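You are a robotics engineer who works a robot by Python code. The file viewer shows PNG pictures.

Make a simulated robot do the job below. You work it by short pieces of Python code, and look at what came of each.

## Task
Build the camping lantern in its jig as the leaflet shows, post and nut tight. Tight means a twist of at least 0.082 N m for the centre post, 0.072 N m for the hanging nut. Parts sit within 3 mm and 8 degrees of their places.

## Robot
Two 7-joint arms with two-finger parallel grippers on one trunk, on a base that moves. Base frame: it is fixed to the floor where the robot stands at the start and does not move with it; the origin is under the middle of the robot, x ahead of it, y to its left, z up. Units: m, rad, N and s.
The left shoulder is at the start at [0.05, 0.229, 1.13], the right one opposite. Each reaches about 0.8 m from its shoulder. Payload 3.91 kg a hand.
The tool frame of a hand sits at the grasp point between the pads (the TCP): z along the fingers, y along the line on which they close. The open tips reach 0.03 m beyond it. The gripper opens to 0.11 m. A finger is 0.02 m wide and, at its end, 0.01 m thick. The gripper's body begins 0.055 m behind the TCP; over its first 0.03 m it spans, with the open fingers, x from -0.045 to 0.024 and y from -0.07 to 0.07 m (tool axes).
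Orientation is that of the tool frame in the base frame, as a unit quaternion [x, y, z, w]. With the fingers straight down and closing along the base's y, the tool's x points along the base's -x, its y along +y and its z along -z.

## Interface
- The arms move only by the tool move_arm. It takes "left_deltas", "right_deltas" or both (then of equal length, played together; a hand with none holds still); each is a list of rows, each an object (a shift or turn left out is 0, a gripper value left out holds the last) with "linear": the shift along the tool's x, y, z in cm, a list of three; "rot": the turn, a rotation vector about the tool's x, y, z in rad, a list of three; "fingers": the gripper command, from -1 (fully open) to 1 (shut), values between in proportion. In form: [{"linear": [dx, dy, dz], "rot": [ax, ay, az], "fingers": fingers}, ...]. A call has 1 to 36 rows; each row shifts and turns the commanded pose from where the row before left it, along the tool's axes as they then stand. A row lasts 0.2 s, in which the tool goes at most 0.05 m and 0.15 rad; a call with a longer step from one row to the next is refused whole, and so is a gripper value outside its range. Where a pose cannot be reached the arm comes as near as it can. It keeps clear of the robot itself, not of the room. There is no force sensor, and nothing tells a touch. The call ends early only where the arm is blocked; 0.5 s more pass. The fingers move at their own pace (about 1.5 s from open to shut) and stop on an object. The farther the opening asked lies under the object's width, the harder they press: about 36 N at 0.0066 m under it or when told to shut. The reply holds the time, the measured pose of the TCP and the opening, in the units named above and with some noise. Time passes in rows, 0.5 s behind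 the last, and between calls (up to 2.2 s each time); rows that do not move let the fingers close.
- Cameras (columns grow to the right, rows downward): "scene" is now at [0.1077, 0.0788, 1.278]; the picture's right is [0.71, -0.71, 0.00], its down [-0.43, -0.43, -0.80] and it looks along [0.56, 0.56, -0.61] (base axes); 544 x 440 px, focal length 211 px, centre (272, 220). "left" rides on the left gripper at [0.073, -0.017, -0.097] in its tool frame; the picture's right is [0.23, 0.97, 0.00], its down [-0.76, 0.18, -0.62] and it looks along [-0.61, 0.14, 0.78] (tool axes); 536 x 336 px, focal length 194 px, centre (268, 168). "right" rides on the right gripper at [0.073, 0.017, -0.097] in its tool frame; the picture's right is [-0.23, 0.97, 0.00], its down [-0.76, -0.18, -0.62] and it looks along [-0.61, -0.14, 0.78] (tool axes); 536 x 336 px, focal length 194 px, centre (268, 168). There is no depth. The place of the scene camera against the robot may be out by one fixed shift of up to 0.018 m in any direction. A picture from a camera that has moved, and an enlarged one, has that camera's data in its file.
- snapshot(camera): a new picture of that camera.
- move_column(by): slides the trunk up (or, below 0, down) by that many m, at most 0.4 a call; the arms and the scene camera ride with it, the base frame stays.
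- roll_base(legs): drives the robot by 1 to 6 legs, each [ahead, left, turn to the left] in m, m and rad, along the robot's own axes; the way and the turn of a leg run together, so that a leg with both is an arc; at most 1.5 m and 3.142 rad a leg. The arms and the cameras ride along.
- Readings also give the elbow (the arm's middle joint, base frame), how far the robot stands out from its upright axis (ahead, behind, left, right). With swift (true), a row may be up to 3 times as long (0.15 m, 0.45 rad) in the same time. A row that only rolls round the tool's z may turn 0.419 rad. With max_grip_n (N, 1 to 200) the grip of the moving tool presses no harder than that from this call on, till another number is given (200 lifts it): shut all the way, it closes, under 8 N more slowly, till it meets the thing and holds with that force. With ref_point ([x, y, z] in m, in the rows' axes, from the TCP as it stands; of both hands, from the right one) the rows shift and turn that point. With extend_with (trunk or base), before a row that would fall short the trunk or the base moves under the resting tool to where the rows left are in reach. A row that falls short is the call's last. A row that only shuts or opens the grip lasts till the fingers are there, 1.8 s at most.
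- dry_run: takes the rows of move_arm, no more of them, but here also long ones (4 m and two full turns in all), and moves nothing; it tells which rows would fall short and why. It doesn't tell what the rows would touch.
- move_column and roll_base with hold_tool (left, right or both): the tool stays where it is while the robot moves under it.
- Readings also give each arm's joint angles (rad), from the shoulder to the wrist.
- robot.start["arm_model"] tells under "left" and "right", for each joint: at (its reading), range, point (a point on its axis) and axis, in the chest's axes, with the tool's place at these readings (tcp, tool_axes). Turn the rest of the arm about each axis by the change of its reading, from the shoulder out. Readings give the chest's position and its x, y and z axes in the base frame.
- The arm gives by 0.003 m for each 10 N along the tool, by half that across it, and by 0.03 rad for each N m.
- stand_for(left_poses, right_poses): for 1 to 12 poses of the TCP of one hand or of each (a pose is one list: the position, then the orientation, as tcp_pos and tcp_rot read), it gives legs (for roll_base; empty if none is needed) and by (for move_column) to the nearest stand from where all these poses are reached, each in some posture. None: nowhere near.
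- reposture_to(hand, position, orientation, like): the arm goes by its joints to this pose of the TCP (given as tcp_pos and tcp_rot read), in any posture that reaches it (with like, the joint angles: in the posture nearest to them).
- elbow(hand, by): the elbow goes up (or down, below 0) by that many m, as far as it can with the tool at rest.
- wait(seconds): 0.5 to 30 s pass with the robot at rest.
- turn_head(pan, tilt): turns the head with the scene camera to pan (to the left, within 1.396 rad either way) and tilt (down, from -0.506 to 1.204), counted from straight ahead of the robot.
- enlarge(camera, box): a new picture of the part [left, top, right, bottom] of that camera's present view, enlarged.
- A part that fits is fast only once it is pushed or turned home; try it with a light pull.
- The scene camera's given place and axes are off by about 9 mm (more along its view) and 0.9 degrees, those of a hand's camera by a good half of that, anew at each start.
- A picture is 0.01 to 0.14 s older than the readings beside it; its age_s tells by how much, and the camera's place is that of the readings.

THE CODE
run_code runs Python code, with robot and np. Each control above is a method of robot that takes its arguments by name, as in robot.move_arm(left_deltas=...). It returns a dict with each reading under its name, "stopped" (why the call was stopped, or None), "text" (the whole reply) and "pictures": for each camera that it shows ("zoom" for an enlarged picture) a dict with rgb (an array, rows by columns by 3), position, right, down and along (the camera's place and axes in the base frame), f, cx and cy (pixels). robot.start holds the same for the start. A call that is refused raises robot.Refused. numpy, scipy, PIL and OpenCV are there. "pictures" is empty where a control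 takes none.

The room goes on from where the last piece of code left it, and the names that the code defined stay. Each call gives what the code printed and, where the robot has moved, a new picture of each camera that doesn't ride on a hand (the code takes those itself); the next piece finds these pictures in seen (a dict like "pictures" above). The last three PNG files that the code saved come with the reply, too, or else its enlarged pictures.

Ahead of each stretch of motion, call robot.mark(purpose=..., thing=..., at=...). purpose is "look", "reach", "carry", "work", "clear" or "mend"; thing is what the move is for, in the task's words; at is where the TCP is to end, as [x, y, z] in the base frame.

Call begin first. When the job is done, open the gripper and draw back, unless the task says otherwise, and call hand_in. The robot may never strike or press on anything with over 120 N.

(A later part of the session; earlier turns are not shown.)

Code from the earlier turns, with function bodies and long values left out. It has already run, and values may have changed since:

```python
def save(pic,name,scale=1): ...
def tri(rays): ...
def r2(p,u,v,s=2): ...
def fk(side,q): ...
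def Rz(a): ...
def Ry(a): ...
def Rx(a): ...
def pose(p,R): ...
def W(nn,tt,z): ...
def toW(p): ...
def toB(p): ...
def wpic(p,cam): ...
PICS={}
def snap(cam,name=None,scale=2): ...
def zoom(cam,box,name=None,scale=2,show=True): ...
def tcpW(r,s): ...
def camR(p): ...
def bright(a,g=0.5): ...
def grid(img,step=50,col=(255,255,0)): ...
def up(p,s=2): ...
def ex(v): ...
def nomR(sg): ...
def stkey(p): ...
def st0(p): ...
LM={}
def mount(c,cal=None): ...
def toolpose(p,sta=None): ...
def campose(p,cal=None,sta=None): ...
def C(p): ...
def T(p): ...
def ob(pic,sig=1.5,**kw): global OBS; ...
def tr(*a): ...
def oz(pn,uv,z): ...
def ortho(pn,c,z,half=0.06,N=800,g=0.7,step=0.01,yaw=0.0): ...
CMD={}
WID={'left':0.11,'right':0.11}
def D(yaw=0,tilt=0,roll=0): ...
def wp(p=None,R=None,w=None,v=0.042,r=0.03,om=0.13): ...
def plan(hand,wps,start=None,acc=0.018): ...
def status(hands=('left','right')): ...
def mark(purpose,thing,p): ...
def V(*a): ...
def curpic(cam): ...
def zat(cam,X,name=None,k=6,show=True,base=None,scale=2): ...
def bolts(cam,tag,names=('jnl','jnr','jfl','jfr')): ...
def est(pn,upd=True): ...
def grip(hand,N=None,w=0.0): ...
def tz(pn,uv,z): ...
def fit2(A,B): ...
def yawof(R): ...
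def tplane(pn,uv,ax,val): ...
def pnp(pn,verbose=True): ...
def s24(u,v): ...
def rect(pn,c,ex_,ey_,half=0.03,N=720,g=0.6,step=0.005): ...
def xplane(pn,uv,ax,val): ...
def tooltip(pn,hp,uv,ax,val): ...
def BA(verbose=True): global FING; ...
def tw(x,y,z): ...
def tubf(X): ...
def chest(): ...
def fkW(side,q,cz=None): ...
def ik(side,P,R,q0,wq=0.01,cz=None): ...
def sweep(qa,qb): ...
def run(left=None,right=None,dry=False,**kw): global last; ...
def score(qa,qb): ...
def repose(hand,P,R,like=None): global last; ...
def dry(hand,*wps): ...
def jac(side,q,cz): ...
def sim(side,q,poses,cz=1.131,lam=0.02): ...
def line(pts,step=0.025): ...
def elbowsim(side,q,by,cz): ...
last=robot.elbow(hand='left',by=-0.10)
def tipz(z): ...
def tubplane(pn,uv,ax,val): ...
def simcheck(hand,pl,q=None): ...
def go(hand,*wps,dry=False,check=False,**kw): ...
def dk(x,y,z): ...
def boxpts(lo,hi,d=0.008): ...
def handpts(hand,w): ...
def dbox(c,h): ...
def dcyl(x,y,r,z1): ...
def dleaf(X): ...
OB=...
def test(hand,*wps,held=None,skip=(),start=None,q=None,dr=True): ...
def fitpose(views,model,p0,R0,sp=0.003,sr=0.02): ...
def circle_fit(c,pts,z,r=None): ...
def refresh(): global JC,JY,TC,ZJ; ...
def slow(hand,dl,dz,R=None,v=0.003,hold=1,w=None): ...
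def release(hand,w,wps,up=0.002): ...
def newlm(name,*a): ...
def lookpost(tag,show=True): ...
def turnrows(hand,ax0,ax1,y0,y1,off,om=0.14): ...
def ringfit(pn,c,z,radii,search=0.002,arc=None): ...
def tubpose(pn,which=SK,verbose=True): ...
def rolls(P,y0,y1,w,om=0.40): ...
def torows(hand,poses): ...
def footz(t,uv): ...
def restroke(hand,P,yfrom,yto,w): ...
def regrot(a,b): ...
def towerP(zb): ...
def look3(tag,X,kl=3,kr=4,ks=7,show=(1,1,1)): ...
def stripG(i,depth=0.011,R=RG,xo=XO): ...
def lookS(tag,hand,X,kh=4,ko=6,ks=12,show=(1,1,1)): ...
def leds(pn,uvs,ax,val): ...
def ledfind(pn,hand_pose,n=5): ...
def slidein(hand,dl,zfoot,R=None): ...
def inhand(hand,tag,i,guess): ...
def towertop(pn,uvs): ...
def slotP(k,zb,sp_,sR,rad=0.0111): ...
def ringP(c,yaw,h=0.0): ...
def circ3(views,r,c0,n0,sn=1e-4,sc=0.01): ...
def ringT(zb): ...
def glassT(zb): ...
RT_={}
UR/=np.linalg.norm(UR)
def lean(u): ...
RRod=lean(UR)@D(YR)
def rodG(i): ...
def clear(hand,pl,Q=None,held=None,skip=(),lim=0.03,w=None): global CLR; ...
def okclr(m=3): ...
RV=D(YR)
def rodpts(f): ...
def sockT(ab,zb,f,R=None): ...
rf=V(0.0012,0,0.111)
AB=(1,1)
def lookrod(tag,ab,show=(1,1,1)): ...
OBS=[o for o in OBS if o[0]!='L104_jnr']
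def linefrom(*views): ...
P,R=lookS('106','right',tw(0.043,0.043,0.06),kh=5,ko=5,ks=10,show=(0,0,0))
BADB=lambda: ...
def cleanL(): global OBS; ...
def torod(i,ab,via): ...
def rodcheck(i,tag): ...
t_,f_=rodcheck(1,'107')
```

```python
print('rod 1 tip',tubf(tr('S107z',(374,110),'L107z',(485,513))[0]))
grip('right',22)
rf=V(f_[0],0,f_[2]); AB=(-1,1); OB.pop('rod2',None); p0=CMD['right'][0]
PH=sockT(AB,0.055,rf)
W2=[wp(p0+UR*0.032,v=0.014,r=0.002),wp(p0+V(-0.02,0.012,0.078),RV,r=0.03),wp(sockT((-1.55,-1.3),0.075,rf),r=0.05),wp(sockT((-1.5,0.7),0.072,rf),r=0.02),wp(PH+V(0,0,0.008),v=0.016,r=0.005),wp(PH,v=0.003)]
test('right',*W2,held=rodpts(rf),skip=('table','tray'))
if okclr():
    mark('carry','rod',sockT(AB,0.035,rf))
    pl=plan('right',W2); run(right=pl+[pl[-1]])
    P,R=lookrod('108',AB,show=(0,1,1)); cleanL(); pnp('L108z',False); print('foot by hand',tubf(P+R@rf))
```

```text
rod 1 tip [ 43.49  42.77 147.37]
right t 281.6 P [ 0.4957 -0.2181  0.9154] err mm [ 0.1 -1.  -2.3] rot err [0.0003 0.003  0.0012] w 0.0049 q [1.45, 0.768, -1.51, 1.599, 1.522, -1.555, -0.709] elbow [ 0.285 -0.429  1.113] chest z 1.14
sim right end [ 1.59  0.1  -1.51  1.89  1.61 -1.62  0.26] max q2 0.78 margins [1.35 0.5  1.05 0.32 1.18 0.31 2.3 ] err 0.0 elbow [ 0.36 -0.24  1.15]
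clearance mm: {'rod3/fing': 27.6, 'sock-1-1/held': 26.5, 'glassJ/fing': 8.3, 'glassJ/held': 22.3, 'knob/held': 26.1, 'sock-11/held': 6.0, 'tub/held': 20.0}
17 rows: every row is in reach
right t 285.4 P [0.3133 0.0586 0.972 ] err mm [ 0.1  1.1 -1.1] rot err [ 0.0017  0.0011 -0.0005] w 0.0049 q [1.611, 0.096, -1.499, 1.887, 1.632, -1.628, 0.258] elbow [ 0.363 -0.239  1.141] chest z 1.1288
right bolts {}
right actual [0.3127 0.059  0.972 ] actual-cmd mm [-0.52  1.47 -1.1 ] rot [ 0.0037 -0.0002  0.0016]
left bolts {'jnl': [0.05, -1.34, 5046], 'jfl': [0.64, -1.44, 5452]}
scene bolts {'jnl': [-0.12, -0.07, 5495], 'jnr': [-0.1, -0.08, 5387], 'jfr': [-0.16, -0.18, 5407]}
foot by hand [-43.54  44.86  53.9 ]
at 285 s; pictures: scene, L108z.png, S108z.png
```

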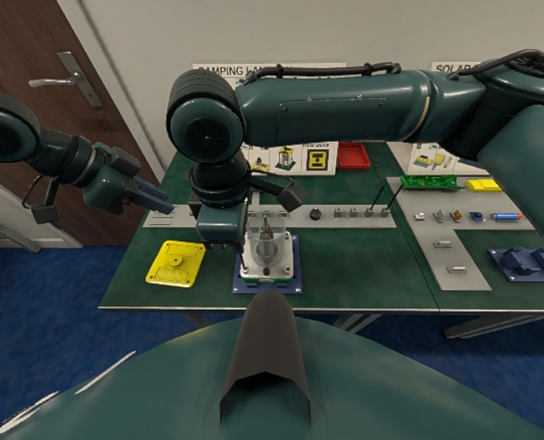

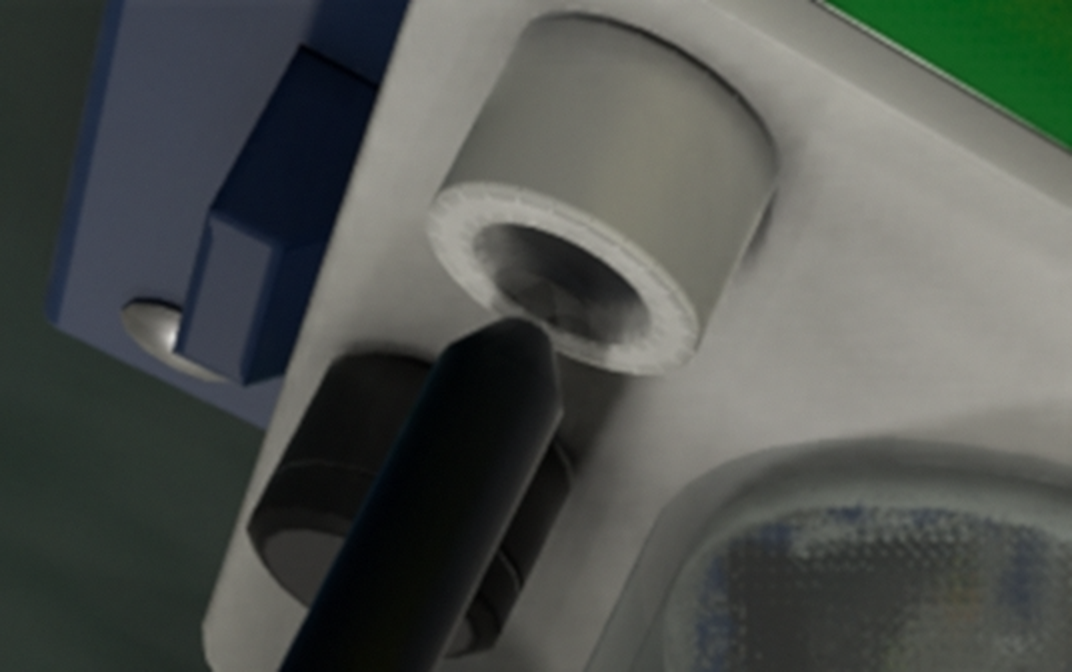

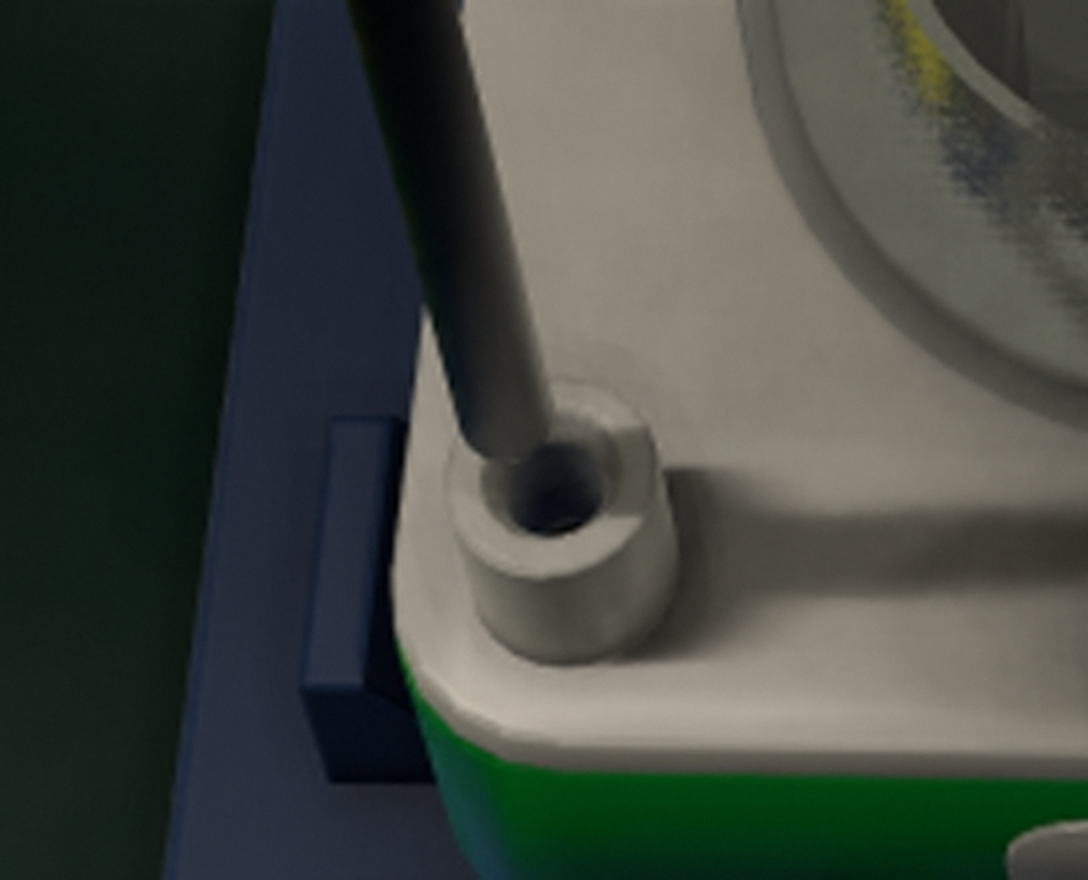

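```python
def rodoff(tag,l1,l2,s1,s2,ls,ss,lt):
    at=linefrom(('L'+tag+'z',l1,l2),('S'+tag+'z',s1,s2)); so=tubf(tr('L'+tag+'z',ls,'S'+tag+'z',ss)[0]); zt=tubplane('L'+tag+'z',lt,1,at(0.054)[1]/1000)[2]
    print('rod',at(0.054),at(0.09),'socket',so,'tip z',zt); return (so-at(0.054))[:2],zt
dl,zt=rodoff('108',(503,380),(360,665),(506,415),(407,5),(563,279),(553,478),(524,324))
def rodin(dl,zt,AB):
    if np.abs(dl).max()>2.5: raise RuntimeError('too far')
    mark('work','rod',sockT(AB,0.035,rf))
    e0=(tcpW(last,'right')[0]-CMD['right'][0])[2]
    slow('right',dl*0.85,-(zt-35.3)-4.3,v=0.003,hold=0)
    P,R=lookS('tmp','right',tw(0.043*AB[0],0.043*AB[1],0.06),kh=5,ko=5,ks=10,show=(0,1,0)) if False else (None,None)
    zat('right',tw(0.043*AB[0],0.043*AB[1],0.06),'Rin',k=3); bolts('right','Rin'+str(len(PICS))); pnp('Rin',False); P,R=est('Rin'); print('foot by hand',tubf(P+R@rf))
rodin(dl,zt,AB)
```

```text
rod [-43.43  44.65  54.  ] [-43.4  44.4  90. ] socket [-43.05  42.84  48.72] tip z 53.78
right t 287.2 P [0.3141 0.0564 0.9524] err mm [0.6 0.4 2.1] rot err [ 0.0017  0.0011 -0.0005] w 0.0049 q [1.578, 0.105, -1.532, 1.895, 1.59, -1.604, 0.255] elbow [ 0.36  -0.242  1.13 ] chest z 1.129
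right bolts {'jfr': [0.07, 0.38, 4915]}
right actual [0.3133 0.0571 0.9533] actual-cmd mm [-0.17  1.09  2.96] rot [ 0.0022 -0.0006  0.0011]
foot by hand [-42.78  42.8   35.18]
at 287 s; pictures: scene, Rin.png
```

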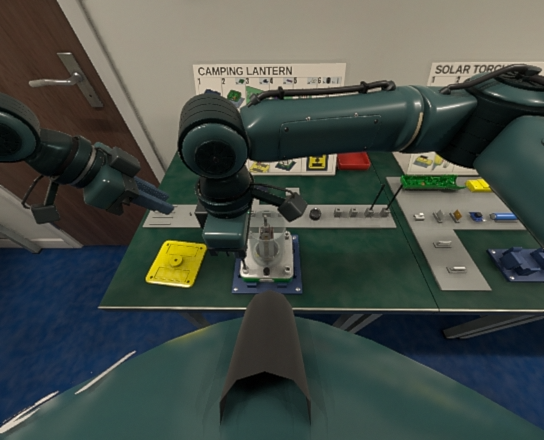

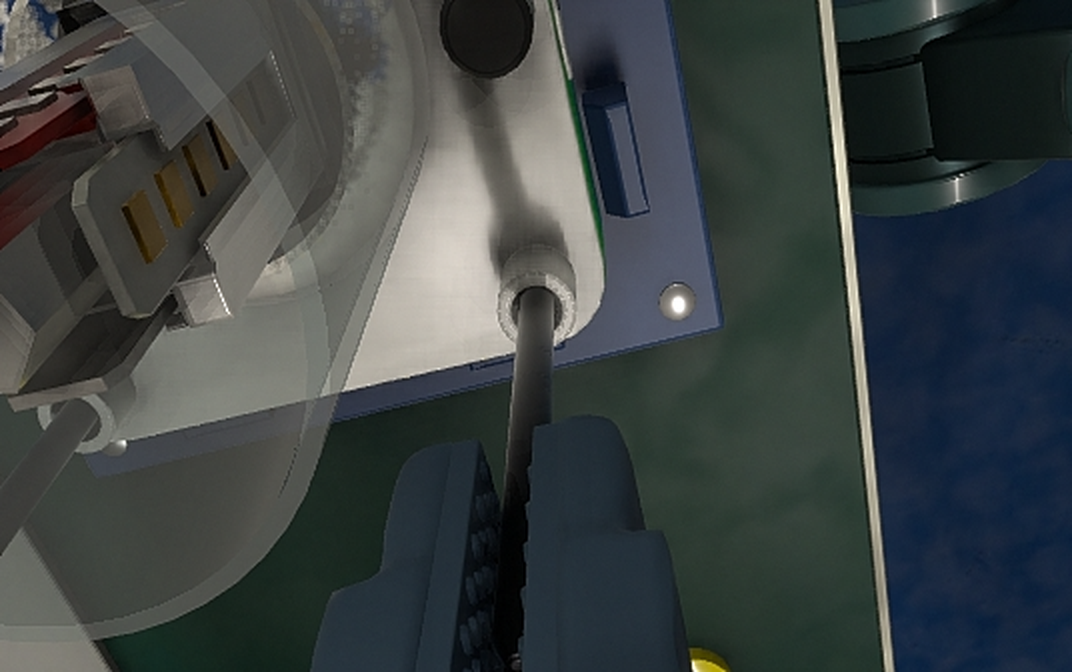

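```python
torod(2,(-1,1),[tw(-0.04,-0.045,0.208)])
t_,f_=rodcheck(2,'109')
if abs(t_[1])<0.0025 and abs(t_[0])<0.004:
    grip('right',22)
    rf=V(f_[0],0,f_[2]); AB=(1,-1); OB.pop('rod3',None); p0=CMD['right'][0]
    PH=sockT(AB,0.055,rf)
    W2=[wp(p0+UR*0.032,v=0.014,r=0.002),wp(p0+V(-0.008,0.015,0.075),RV,r=0.03),wp(PH+V(0.012,-0.03,0.018),r=0.025),wp(PH+V(0,0,0.008),v=0.016,r=0.005),wp(PH,v=0.003)]
    test('right',*W2,held=rodpts(rf),skip=('table','tray'))
    if okclr():
        mark('carry','rod',sockT(AB,0.035,rf))
        pl=plan('right',W2); run(right=pl+[pl[-1]])
        P,R=lookrod('110',AB,show=(1,1,1)); cleanL(); pnp('L110z',False); print('foot by hand',tubf(P+R@rf))
```

```text
sim right end [ 1.45  0.86 -1.46  1.61  1.52 -1.59 -0.79] max q2 0.86 margins [1.31 0.5  1.07 0.42 1.12 0.28 2.21] err 0.0 elbow [ 0.27 -0.45  1.1 ]
clearance mm: {'glassJ/fing': 4.0, 'rodJ-11/fing': 3.8, 'post/fing': 19.9, 'rod3/fing': 2.7, 'rod4/fing': 28.5}
19 rows: every row is in reach
right t 291.3 P [ 0.4958 -0.2564  0.9159] err mm [ 1.   2.3 -2.1] rot err [0.0003 0.003  0.004 ] w 0.0133 q [1.422, 0.853, -1.457, 1.6, 1.51, -1.585, -0.798] elbow [ 0.264 -0.45   1.108] chest z 1.1361
right bolts {}
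right actual [ 0.4949 -0.2553  0.9157] actual-cmd mm [ 0.21  3.34 -2.38] rot [0.0006 0.0043 0.0053]
tip in tool [ 2.6317  0.6843 -3.4142] foot [  2.6649   0.1822 109.0847]
right t 292.7 P [ 0.4954 -0.2563  0.916 ] err mm [ 0.6  2.3 -2. ] rot err [ 0.0008 -0.0015  0.0039] w 0.005 q [1.422, 0.857, -1.457, 1.607, 1.506, -1.581, -0.794] elbow [ 0.266 -0.449  1.105] chest z 1.1361
sim right end [ 1.54  0.37 -1.45  1.84  1.57 -1.68 -0.07] max q2 0.86 margins [1.41 0.77 1.12 0.67 1.26 0.28 2.21] err 0.0 elbow [ 0.35 -0.32  1.13]
clearance mm: {'rod4/fing': 28.0, 'sock1-1/held': 6.0, 'glassJ/fing': 6.2, 'glassJ/held': 22.3, 'tub/held': 20.0}
14 rows: every row is in reach
right t 295.8 P [ 0.397  -0.0267  0.97  ] err mm [-0.5  1.  -2.9] rot err [0.0006 0.0028 0.0039] w 0.005 q [1.532, 0.37, -1.464, 1.834, 1.564, -1.669, -0.077] elbow [ 0.346 -0.322  1.129] chest z 1.1388
right bolts {'jnr': [0.44, 0.14, 4980], 'jfr': [0.54, 0.0, 5101]}
right actual [ 0.3969 -0.0264  0.9703] actual-cmd mm [-0.62  1.32 -2.6 ] rot [-0.0002  0.0028  0.0053]
left bolts {'jnl': [0.08, -1.3, 5063], 'jfl': [0.68, -1.39, 5428]}
scene bolts {'jnl': [-0.13, -0.12, 5502], 'jnr': [-0.15, -0.05, 5431], 'jfl': [-0.23, -0.05, 5644], 'jfr': [-0.16, -0.02, 5480]}
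foot by hand [ 42.07 -41.72  52.4 ]
at 296 s; pictures: scene, R110z.png, L110z.png, S110z.png
```

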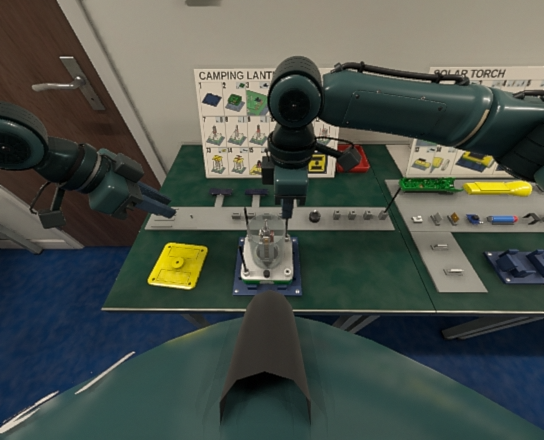

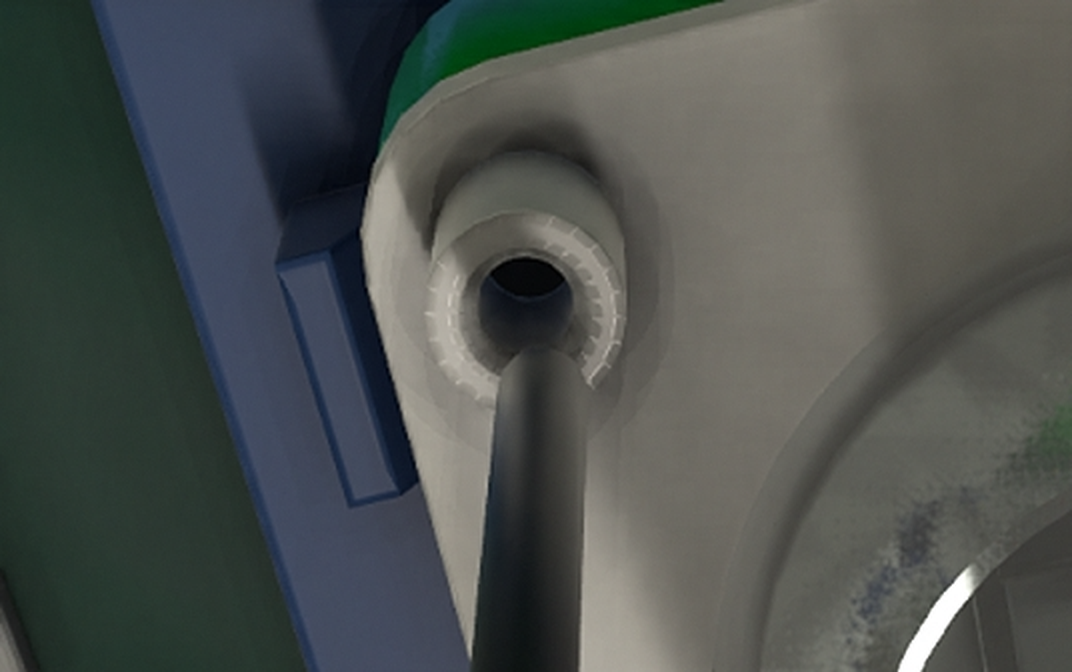

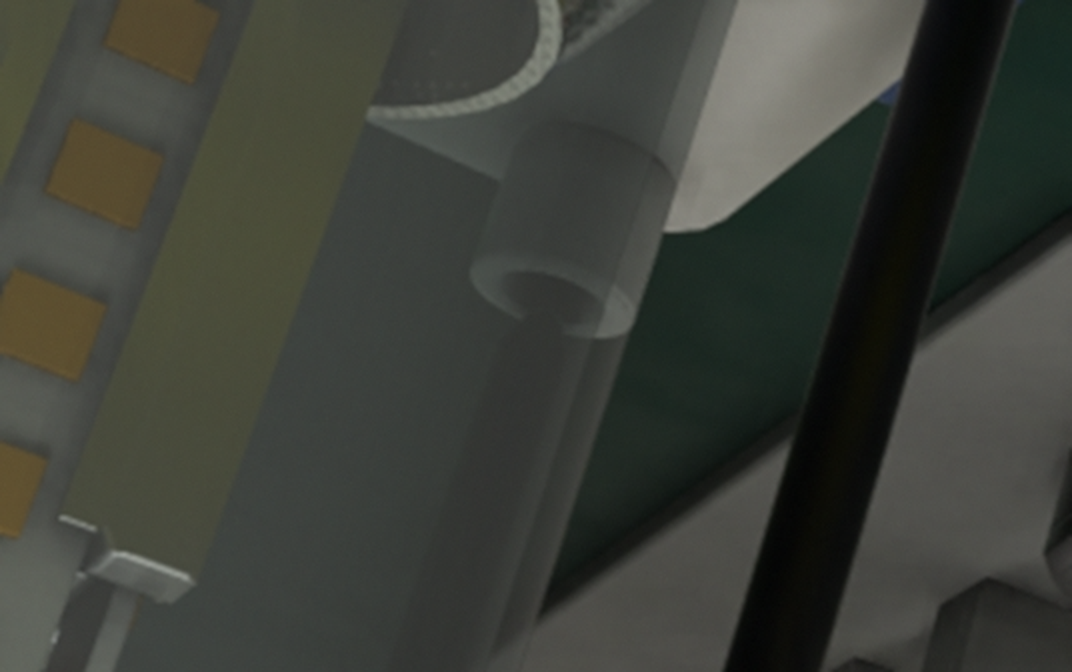

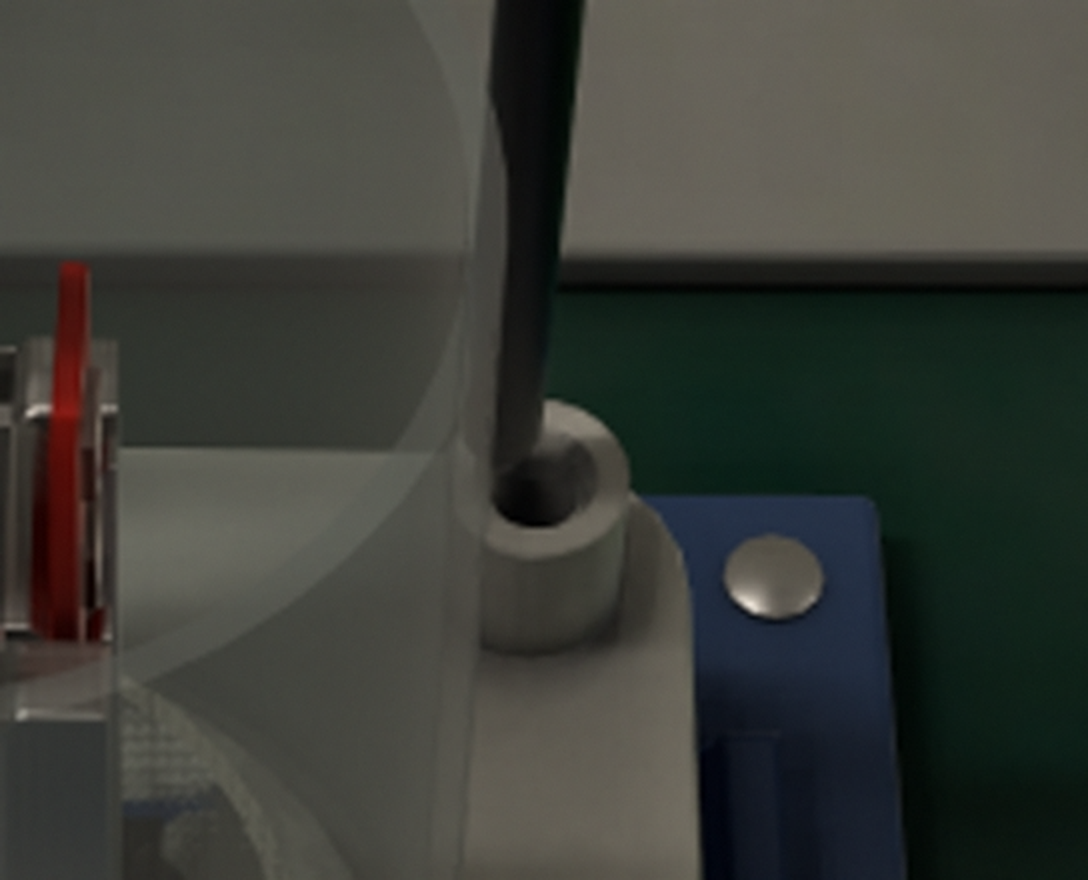

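```python
at=linefrom(('R110z',(541,400),(525,665)),('S110z',(505,400),(539,10))); so=tubf(tr('R110z',(526,309),'S110z',(541,478))[0]); print(at(0.054),at(0.09),so, tubplane('L110z',(542,317),1,at(0.054)[1]/1000))
dl=(so-at(0.054))[:2]; print(dl)
rodin(np.clip(dl,-2.4,2.4),52.0,AB)
```

```text
[ 42.25 -40.47  54.  ] [ 42.27 -40.76  90.  ] [ 42.7  -43.58  49.32] [ 41.89 -40.47  52.83]
[ 0.45 -3.11]
right t 297.6 P [ 0.3976 -0.0275  0.9532] err mm [-0.3  2.2  1.3] rot err [-0.0011  0.0017  0.0039] w 0.0053 q [1.503, 0.379, -1.485, 1.841, 1.527, -1.646, -0.082] elbow [ 0.346 -0.326  1.122] chest z 1.1389
right bolts {'jnr': [0.44, 1.36, 4990], 'jfr': [0.61, 1.2, 5071]}
right actual [ 0.3969 -0.0284  0.9533] actual-cmd mm [-1.01  1.3   1.34] rot [-0.0007 -0.0009  0.0047]
foot by hand [ 42.5  -43.83  35.34]
at 298 s; pictures: scene, Rin.png
```

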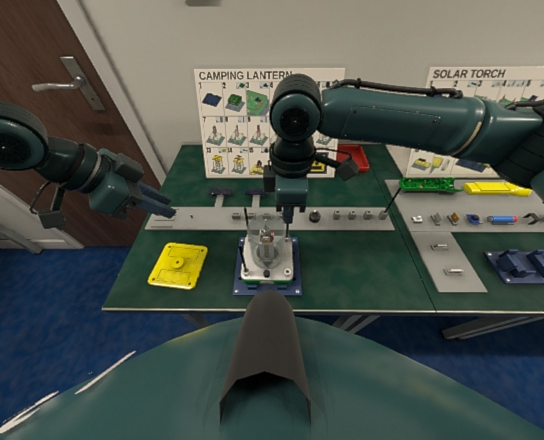

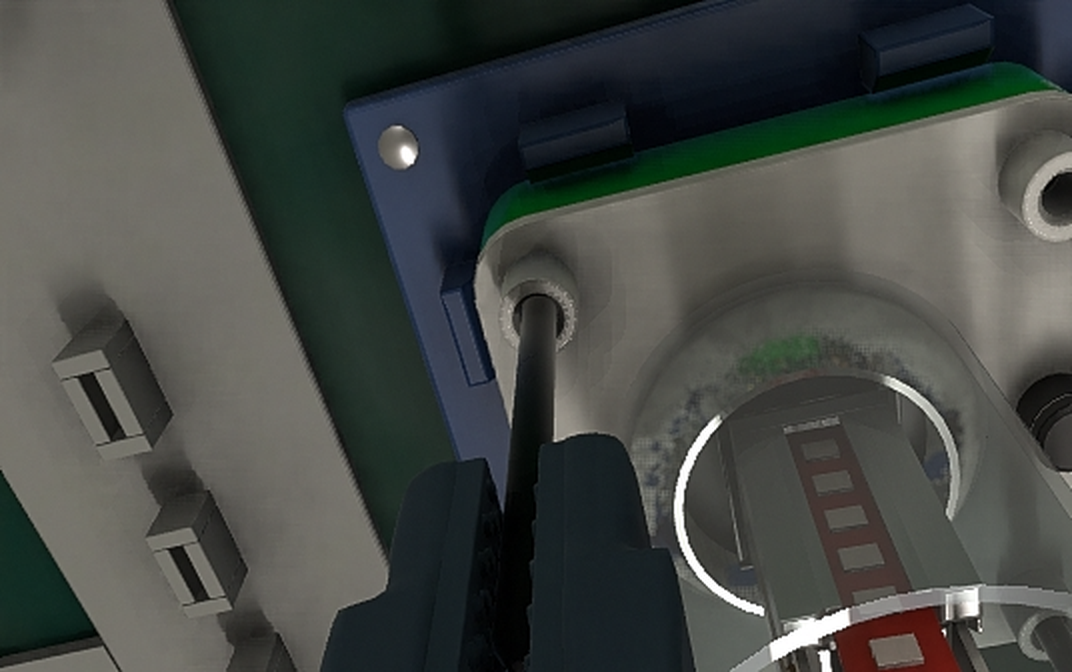

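```python
torod(3,(1,-1),[])
t_,f_=rodcheck(3,'111')
zat('scene',tw(0.0,0.0,0.1),'S111z',k=6); bolts('scene','S111'); pnp('S111z',False); zat('left',tw(0.0,0.0,0.11),'L111z',k=2.2); bolts('left','L111'); cleanL(); pnp('L111z',False)
tc,ya=tubpose('S111z',which=[(-1,-1),(-1,1),(1,-1)])
```

```text
sim right end [ 1.42  0.94 -1.45  1.58  1.51 -1.58 -0.9 ] max q2 0.94 margins [1.39 0.77 1.11 0.66 1.24 0.29 2.11] err 0.0 elbow [ 0.25 -0.47  1.11]
clearance mm: {'glassJ/fing': 5.3, 'rodJ1-1/fing': 3.4, 'rod4/fing': 2.7}
17 rows: every row is in reach
right t 301.3 P [ 0.4937 -0.2998  0.9169] err mm [-0.6  0.8 -0.9] rot err [-0.0003  0.0002  0.004 ] w 0.013 q [1.379, 0.935, -1.419, 1.58, 1.492, -1.58, -0.906] elbow [ 0.245 -0.466  1.11 ] chest z 1.1445
right bolts {}
right actual [ 0.4938 -0.2986  0.917 ] actual-cmd mm [-0.46  1.98 -0.74] rot [0.0004 0.0015 0.0038]
tip in tool [ 1.2803 -0.0039 -1.7645] foot [  1.3087  -0.1799 110.7354]
scene bolts {'jnl': [-0.04, 0.0, 5459], 'jnr': [-0.12, -0.09, 5338], 'jfl': [-0.1, -0.11, 5544], 'jfr': [-0.14, -0.13, 5496]}
left bolts {'jnl': [0.02, -1.41, 5228], 'jfl': [0.59, -1.48, 5473]}
S111z deck centre [0.3552 0.0131] yaw -1.36 res [[0.16, 0.29], [-0.07, -0.23], [-0.1, -0.06]]
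at 301 s; pictures: scene, R111z.png, S111z.png, L111z.png
```

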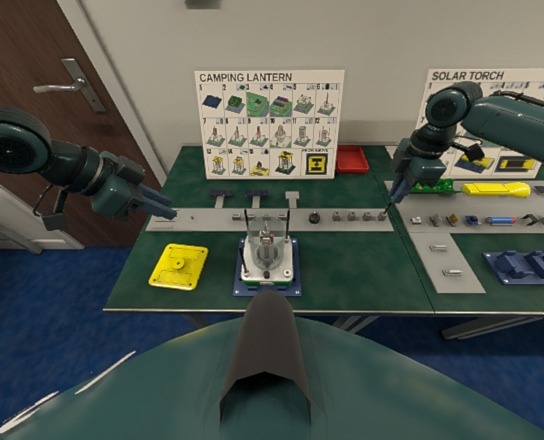

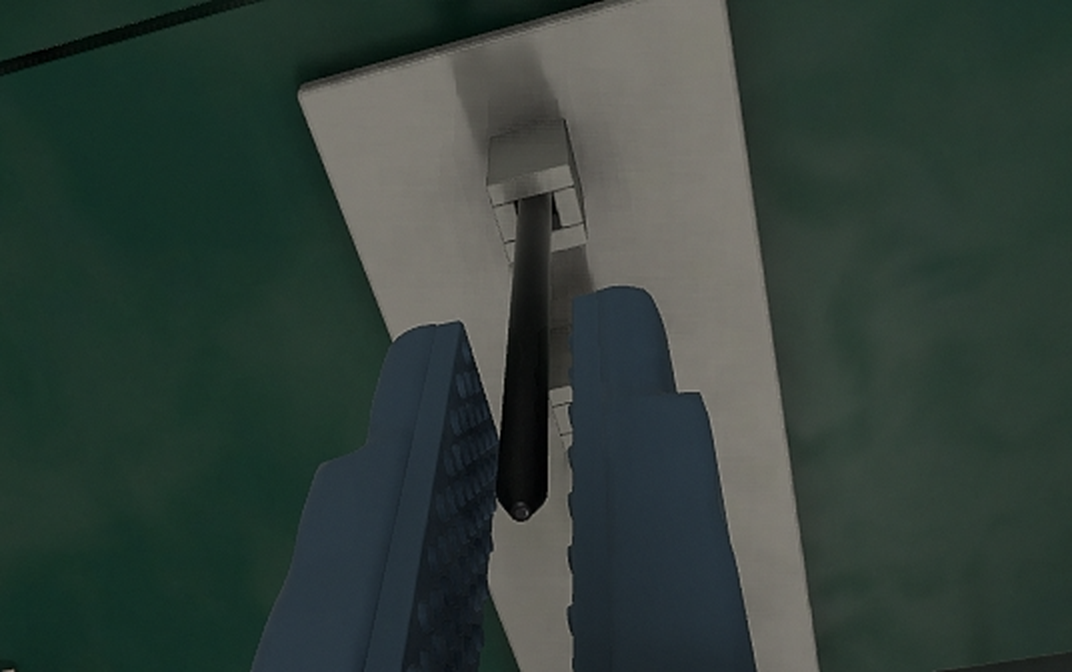

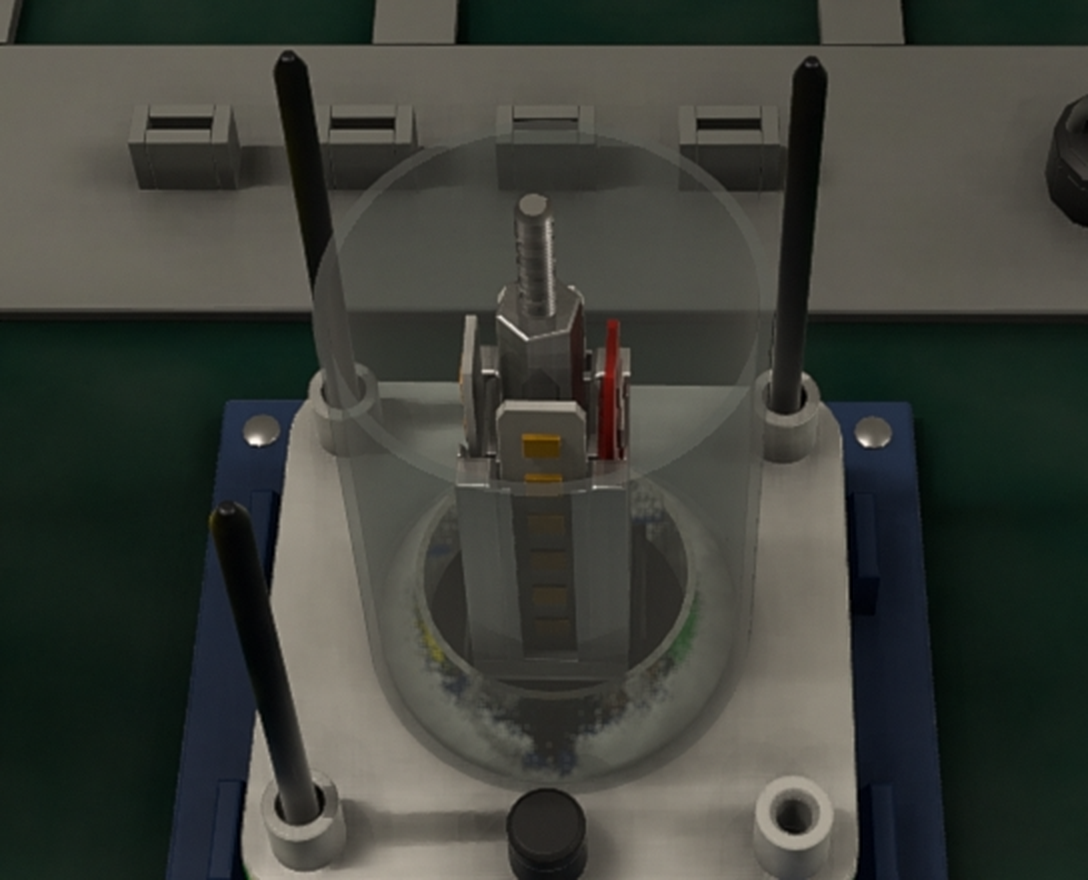

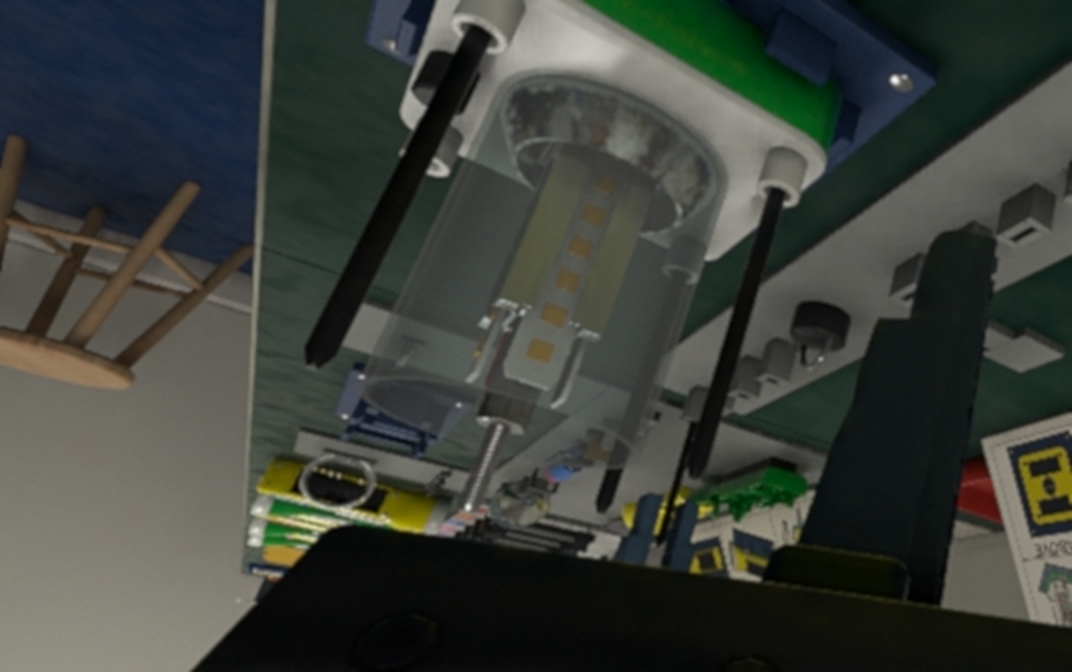

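```python
TC=V(tc[0],tc[1],ZJ); JY=np.radians(-1.25)
for a,b in [((289,56),(695,476)),((227,508),(316,365)),((812,62),(602,512))]: X,e=tr('S111z',a,'L111z',b); print('tip',tubf(X),e)
tt=tz('R111z',(521,511),t_[2]); print('tip by picture',tt*1000,'rod2 was',tz('R107z',(532,504),-0.0033)*1000)
grip('right',22)
rf=V(tt[0],0,f_[2]); AB=(-1,-1); OB.pop('rod4',None); p0=CMD['right'][0]
PH=sockT(AB,0.0565,rf)
W2=[wp(p0+UR*0.032,v=0.014,r=0.002),wp(p0+V(-0.02,0.025,0.075),RV,r=0.03),wp(PH+V(0.006,-0.035,0.018),r=0.025),wp(PH+V(0,0,0.008),v=0.016,r=0.005),wp(PH,v=0.003)]
test('right',*W2,held=rodpts(rf),skip=('table','tray'))
if okclr():
    mark('carry','rod',sockT(AB,0.035,rf))
    pl=plan('right',W2); run(right=pl+[pl[-1]])
    P,R=lookrod('112',AB,show=(1,0,1)); cleanL(); pnp('L112z',False); print('foot by hand',tubf(P+R@rf))
```

```text
tip [ 43.63  43.05 147.18] 0.05
tip [-42.34  43.18 147.21] 0.11
tip [ 43.45 -42.73 147.51] 0.05
tip by picture [ 0.8905 -0.6031 -1.7645] rod2 was [ 0.2845  1.1871 -3.3   ]
right t 302.2 P [ 0.494  -0.2998  0.9169] err mm [-0.3  0.7 -0.9] rot err [-0.002  -0.0009  0.0056] w 0.0052 q [1.379, 0.937, -1.419, 1.581, 1.489, -1.578, -0.906] elbow [ 0.245 -0.466  1.11 ] chest z 1.1445
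sim right end [ 1.5   0.38 -1.43  2.13  1.58 -1.7   0.22] max q2 0.94 margins [1.44 0.78 1.13 0.34 1.23 0.27 2.1 ] err 0.0 elbow [ 0.35 -0.32  1.13]
clearance mm: {'glassJ/fing': 7.8, 'sock-1-1/held': 7.5, 'glassJ/held': 22.7, 'tub/held': 21.5}
16 rows: every row is in reach
right t 305.7 P [ 0.3124 -0.0266  0.974 ] err mm [ 1.1  1.4 -2.1] rot err [0.0023 0.0038 0.0039] w 0.0053 q [1.489, 0.375, -1.417, 2.126, 1.573, -1.714, 0.206] elbow [ 0.344 -0.323  1.12 ] chest z 1.1424
right bolts {'jnr': [-0.39, 0.39, 5242], 'jfr': [-0.47, 0.0, 4977]}
right actual [ 0.3122 -0.0266  0.9744] actual-cmd mm [ 0.89  1.49 -1.69] rot [-0.0007  0.0027  0.0038]
left bolts {'jnl': [-0.01, -1.32, 5034], 'jfl': [0.58, -1.44, 5476]}
scene bolts {'jnl': [-0.07, -0.18, 5556], 'jnr': [-0.07, -0.13, 5455], 'jfl': [-0.11, -0.16, 5568]}
foot by hand [-42.44 -41.58  54.81]
at 306 s; pictures: scene, R112z.png, S112z.png
```

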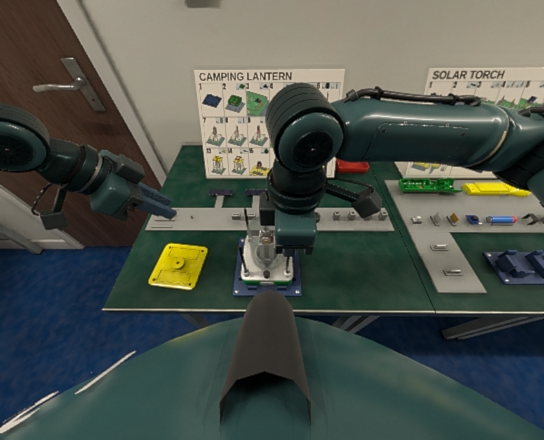

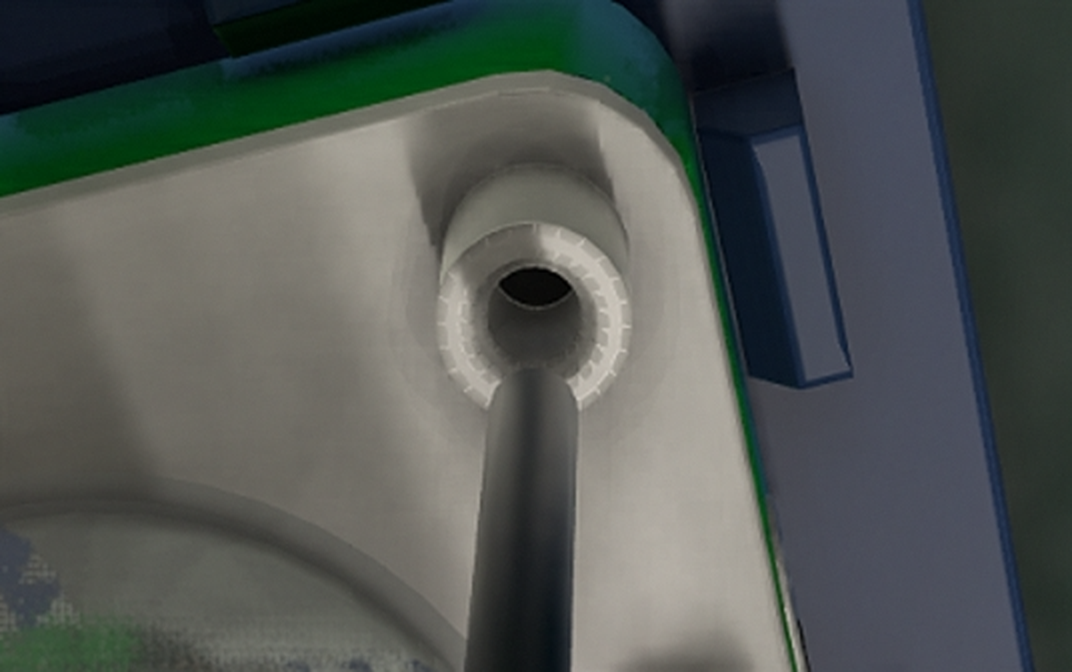

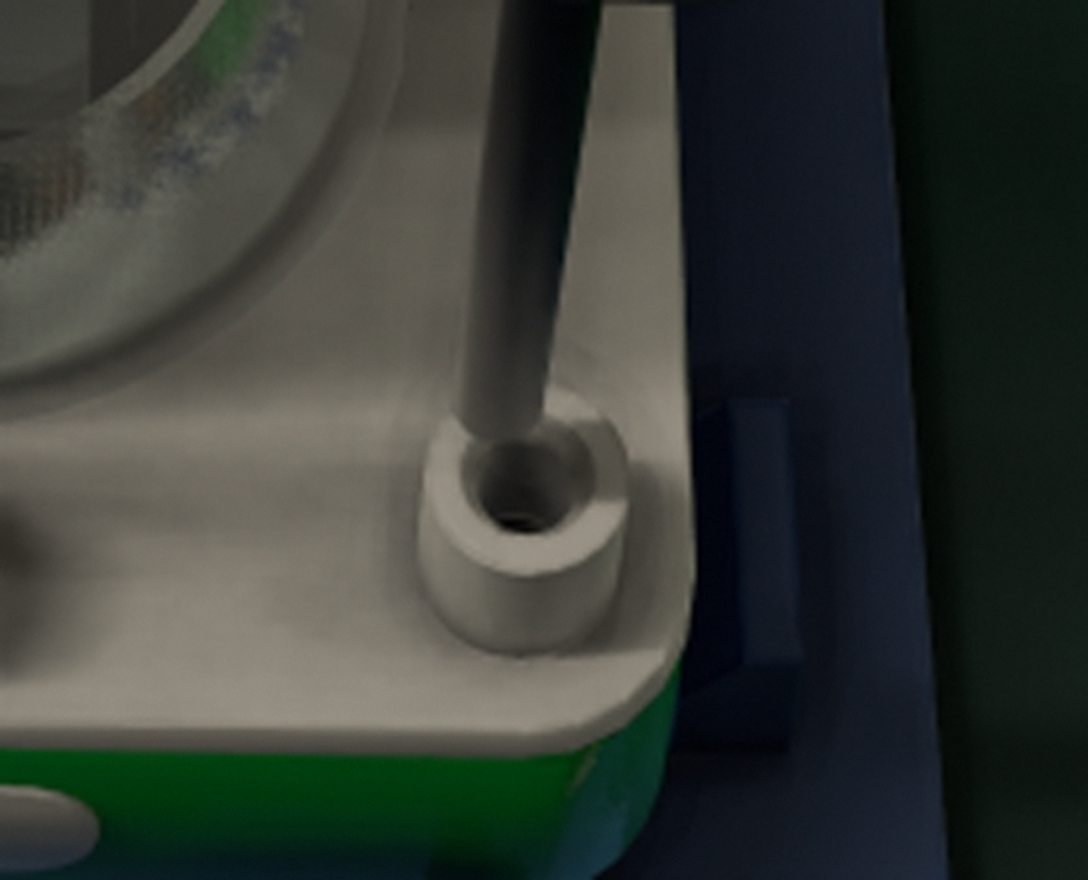

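```python
at=linefrom(('R112z',(533,420),(520,665)),('S112z',(502,395),(551,10))); so=tubf(tr('R112z',(534,322),'S112z',(527,477))[0]); print(at(0.054),at(0.09),so)
dl=(so-at(0.054))[:2]; print(dl)
rodin(dl,54.8,AB)
```

```text
[-42.39 -40.4   54.  ] [-42.41 -40.78  90.  ] [-42.76 -42.62  48.87]
[-0.37 -2.22]
right t 307.7 P [ 0.3117 -0.0284  0.9551] err mm [0.8 1.5 2.8] rot err [0.     0.     0.0067] w 0.0053 q [1.452, 0.384, -1.456, 2.135, 1.517, -1.689, 0.201] elbow [ 0.344 -0.327  1.109] chest z 1.1426
right bolts {'jnl': [0.27, 0.98, 6493], 'jnr': [0.02, 1.13, 5349], 'jfr': [0.27, 0.72, 5005]}
right actual [ 0.3114 -0.0283  0.9548] actual-cmd mm [0.45 1.65 2.52] rot [0.0003 0.     0.0043]
foot by hand [-42.86 -43.2   35.22]
at 308 s; pictures: scene, Rin.png
```

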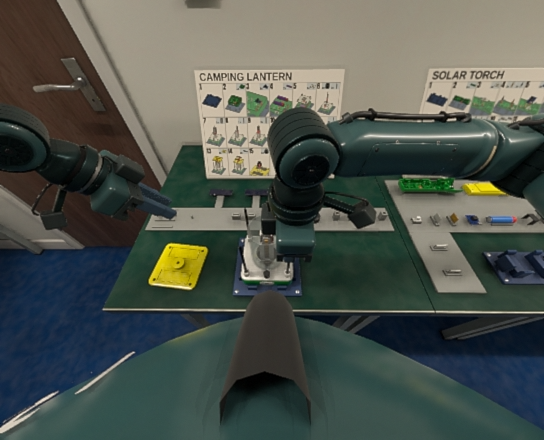

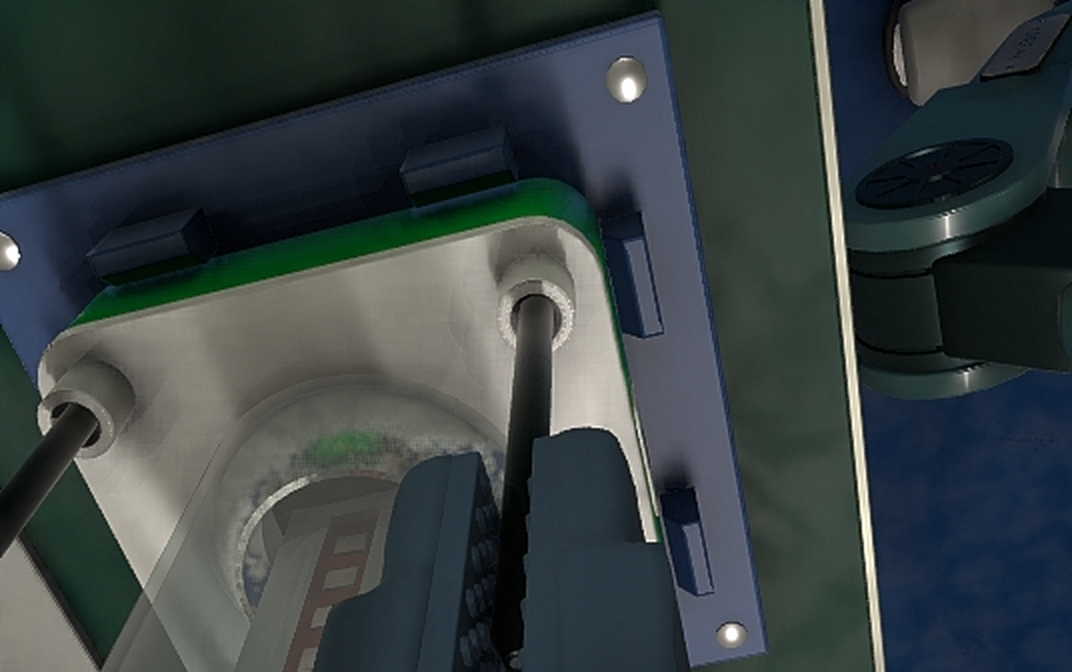

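```python
print({k:LM[k].round(4) for k in ['cc','cnl','cnr','cfl','cfr']})
zat('scene',V(0.355,0.2256,0.808),'S113c',k=7); bolts('scene','S113'); pnp('S113c',False)
save(np.hstack([ortho('S113c',V(0.355,0.2256,0),0.805,0.07,700,yaw=np.radians(-7.4)),ortho('L61c',V(0.355,0.2256,0),0.805,0.07,700,yaw=np.radians(-7.4))]),'a.png')
zat('scene',V(0.59,0.105,0.812),'S113p',k=7)
```

```text
{'cc': array([0.3553, 0.2258, 0.8151]), 'cnl': array([0.3183, 0.274 , 0.805 ]), 'cnr': array([0.3073, 0.1888, 0.805 ]), 'cfl': array([0.4034, 0.263 , 0.805 ]), 'cfr': array([0.3923, 0.1777, 0.8051])}
scene bolts {'jnl': [-0.09, -0.07, 5530], 'jnr': [-0.12, -0.02, 5426], 'jfl': [-0.17, -0.07, 5582]}
at 308 s; pictures: S113c.png, a.png, S113p.png
```

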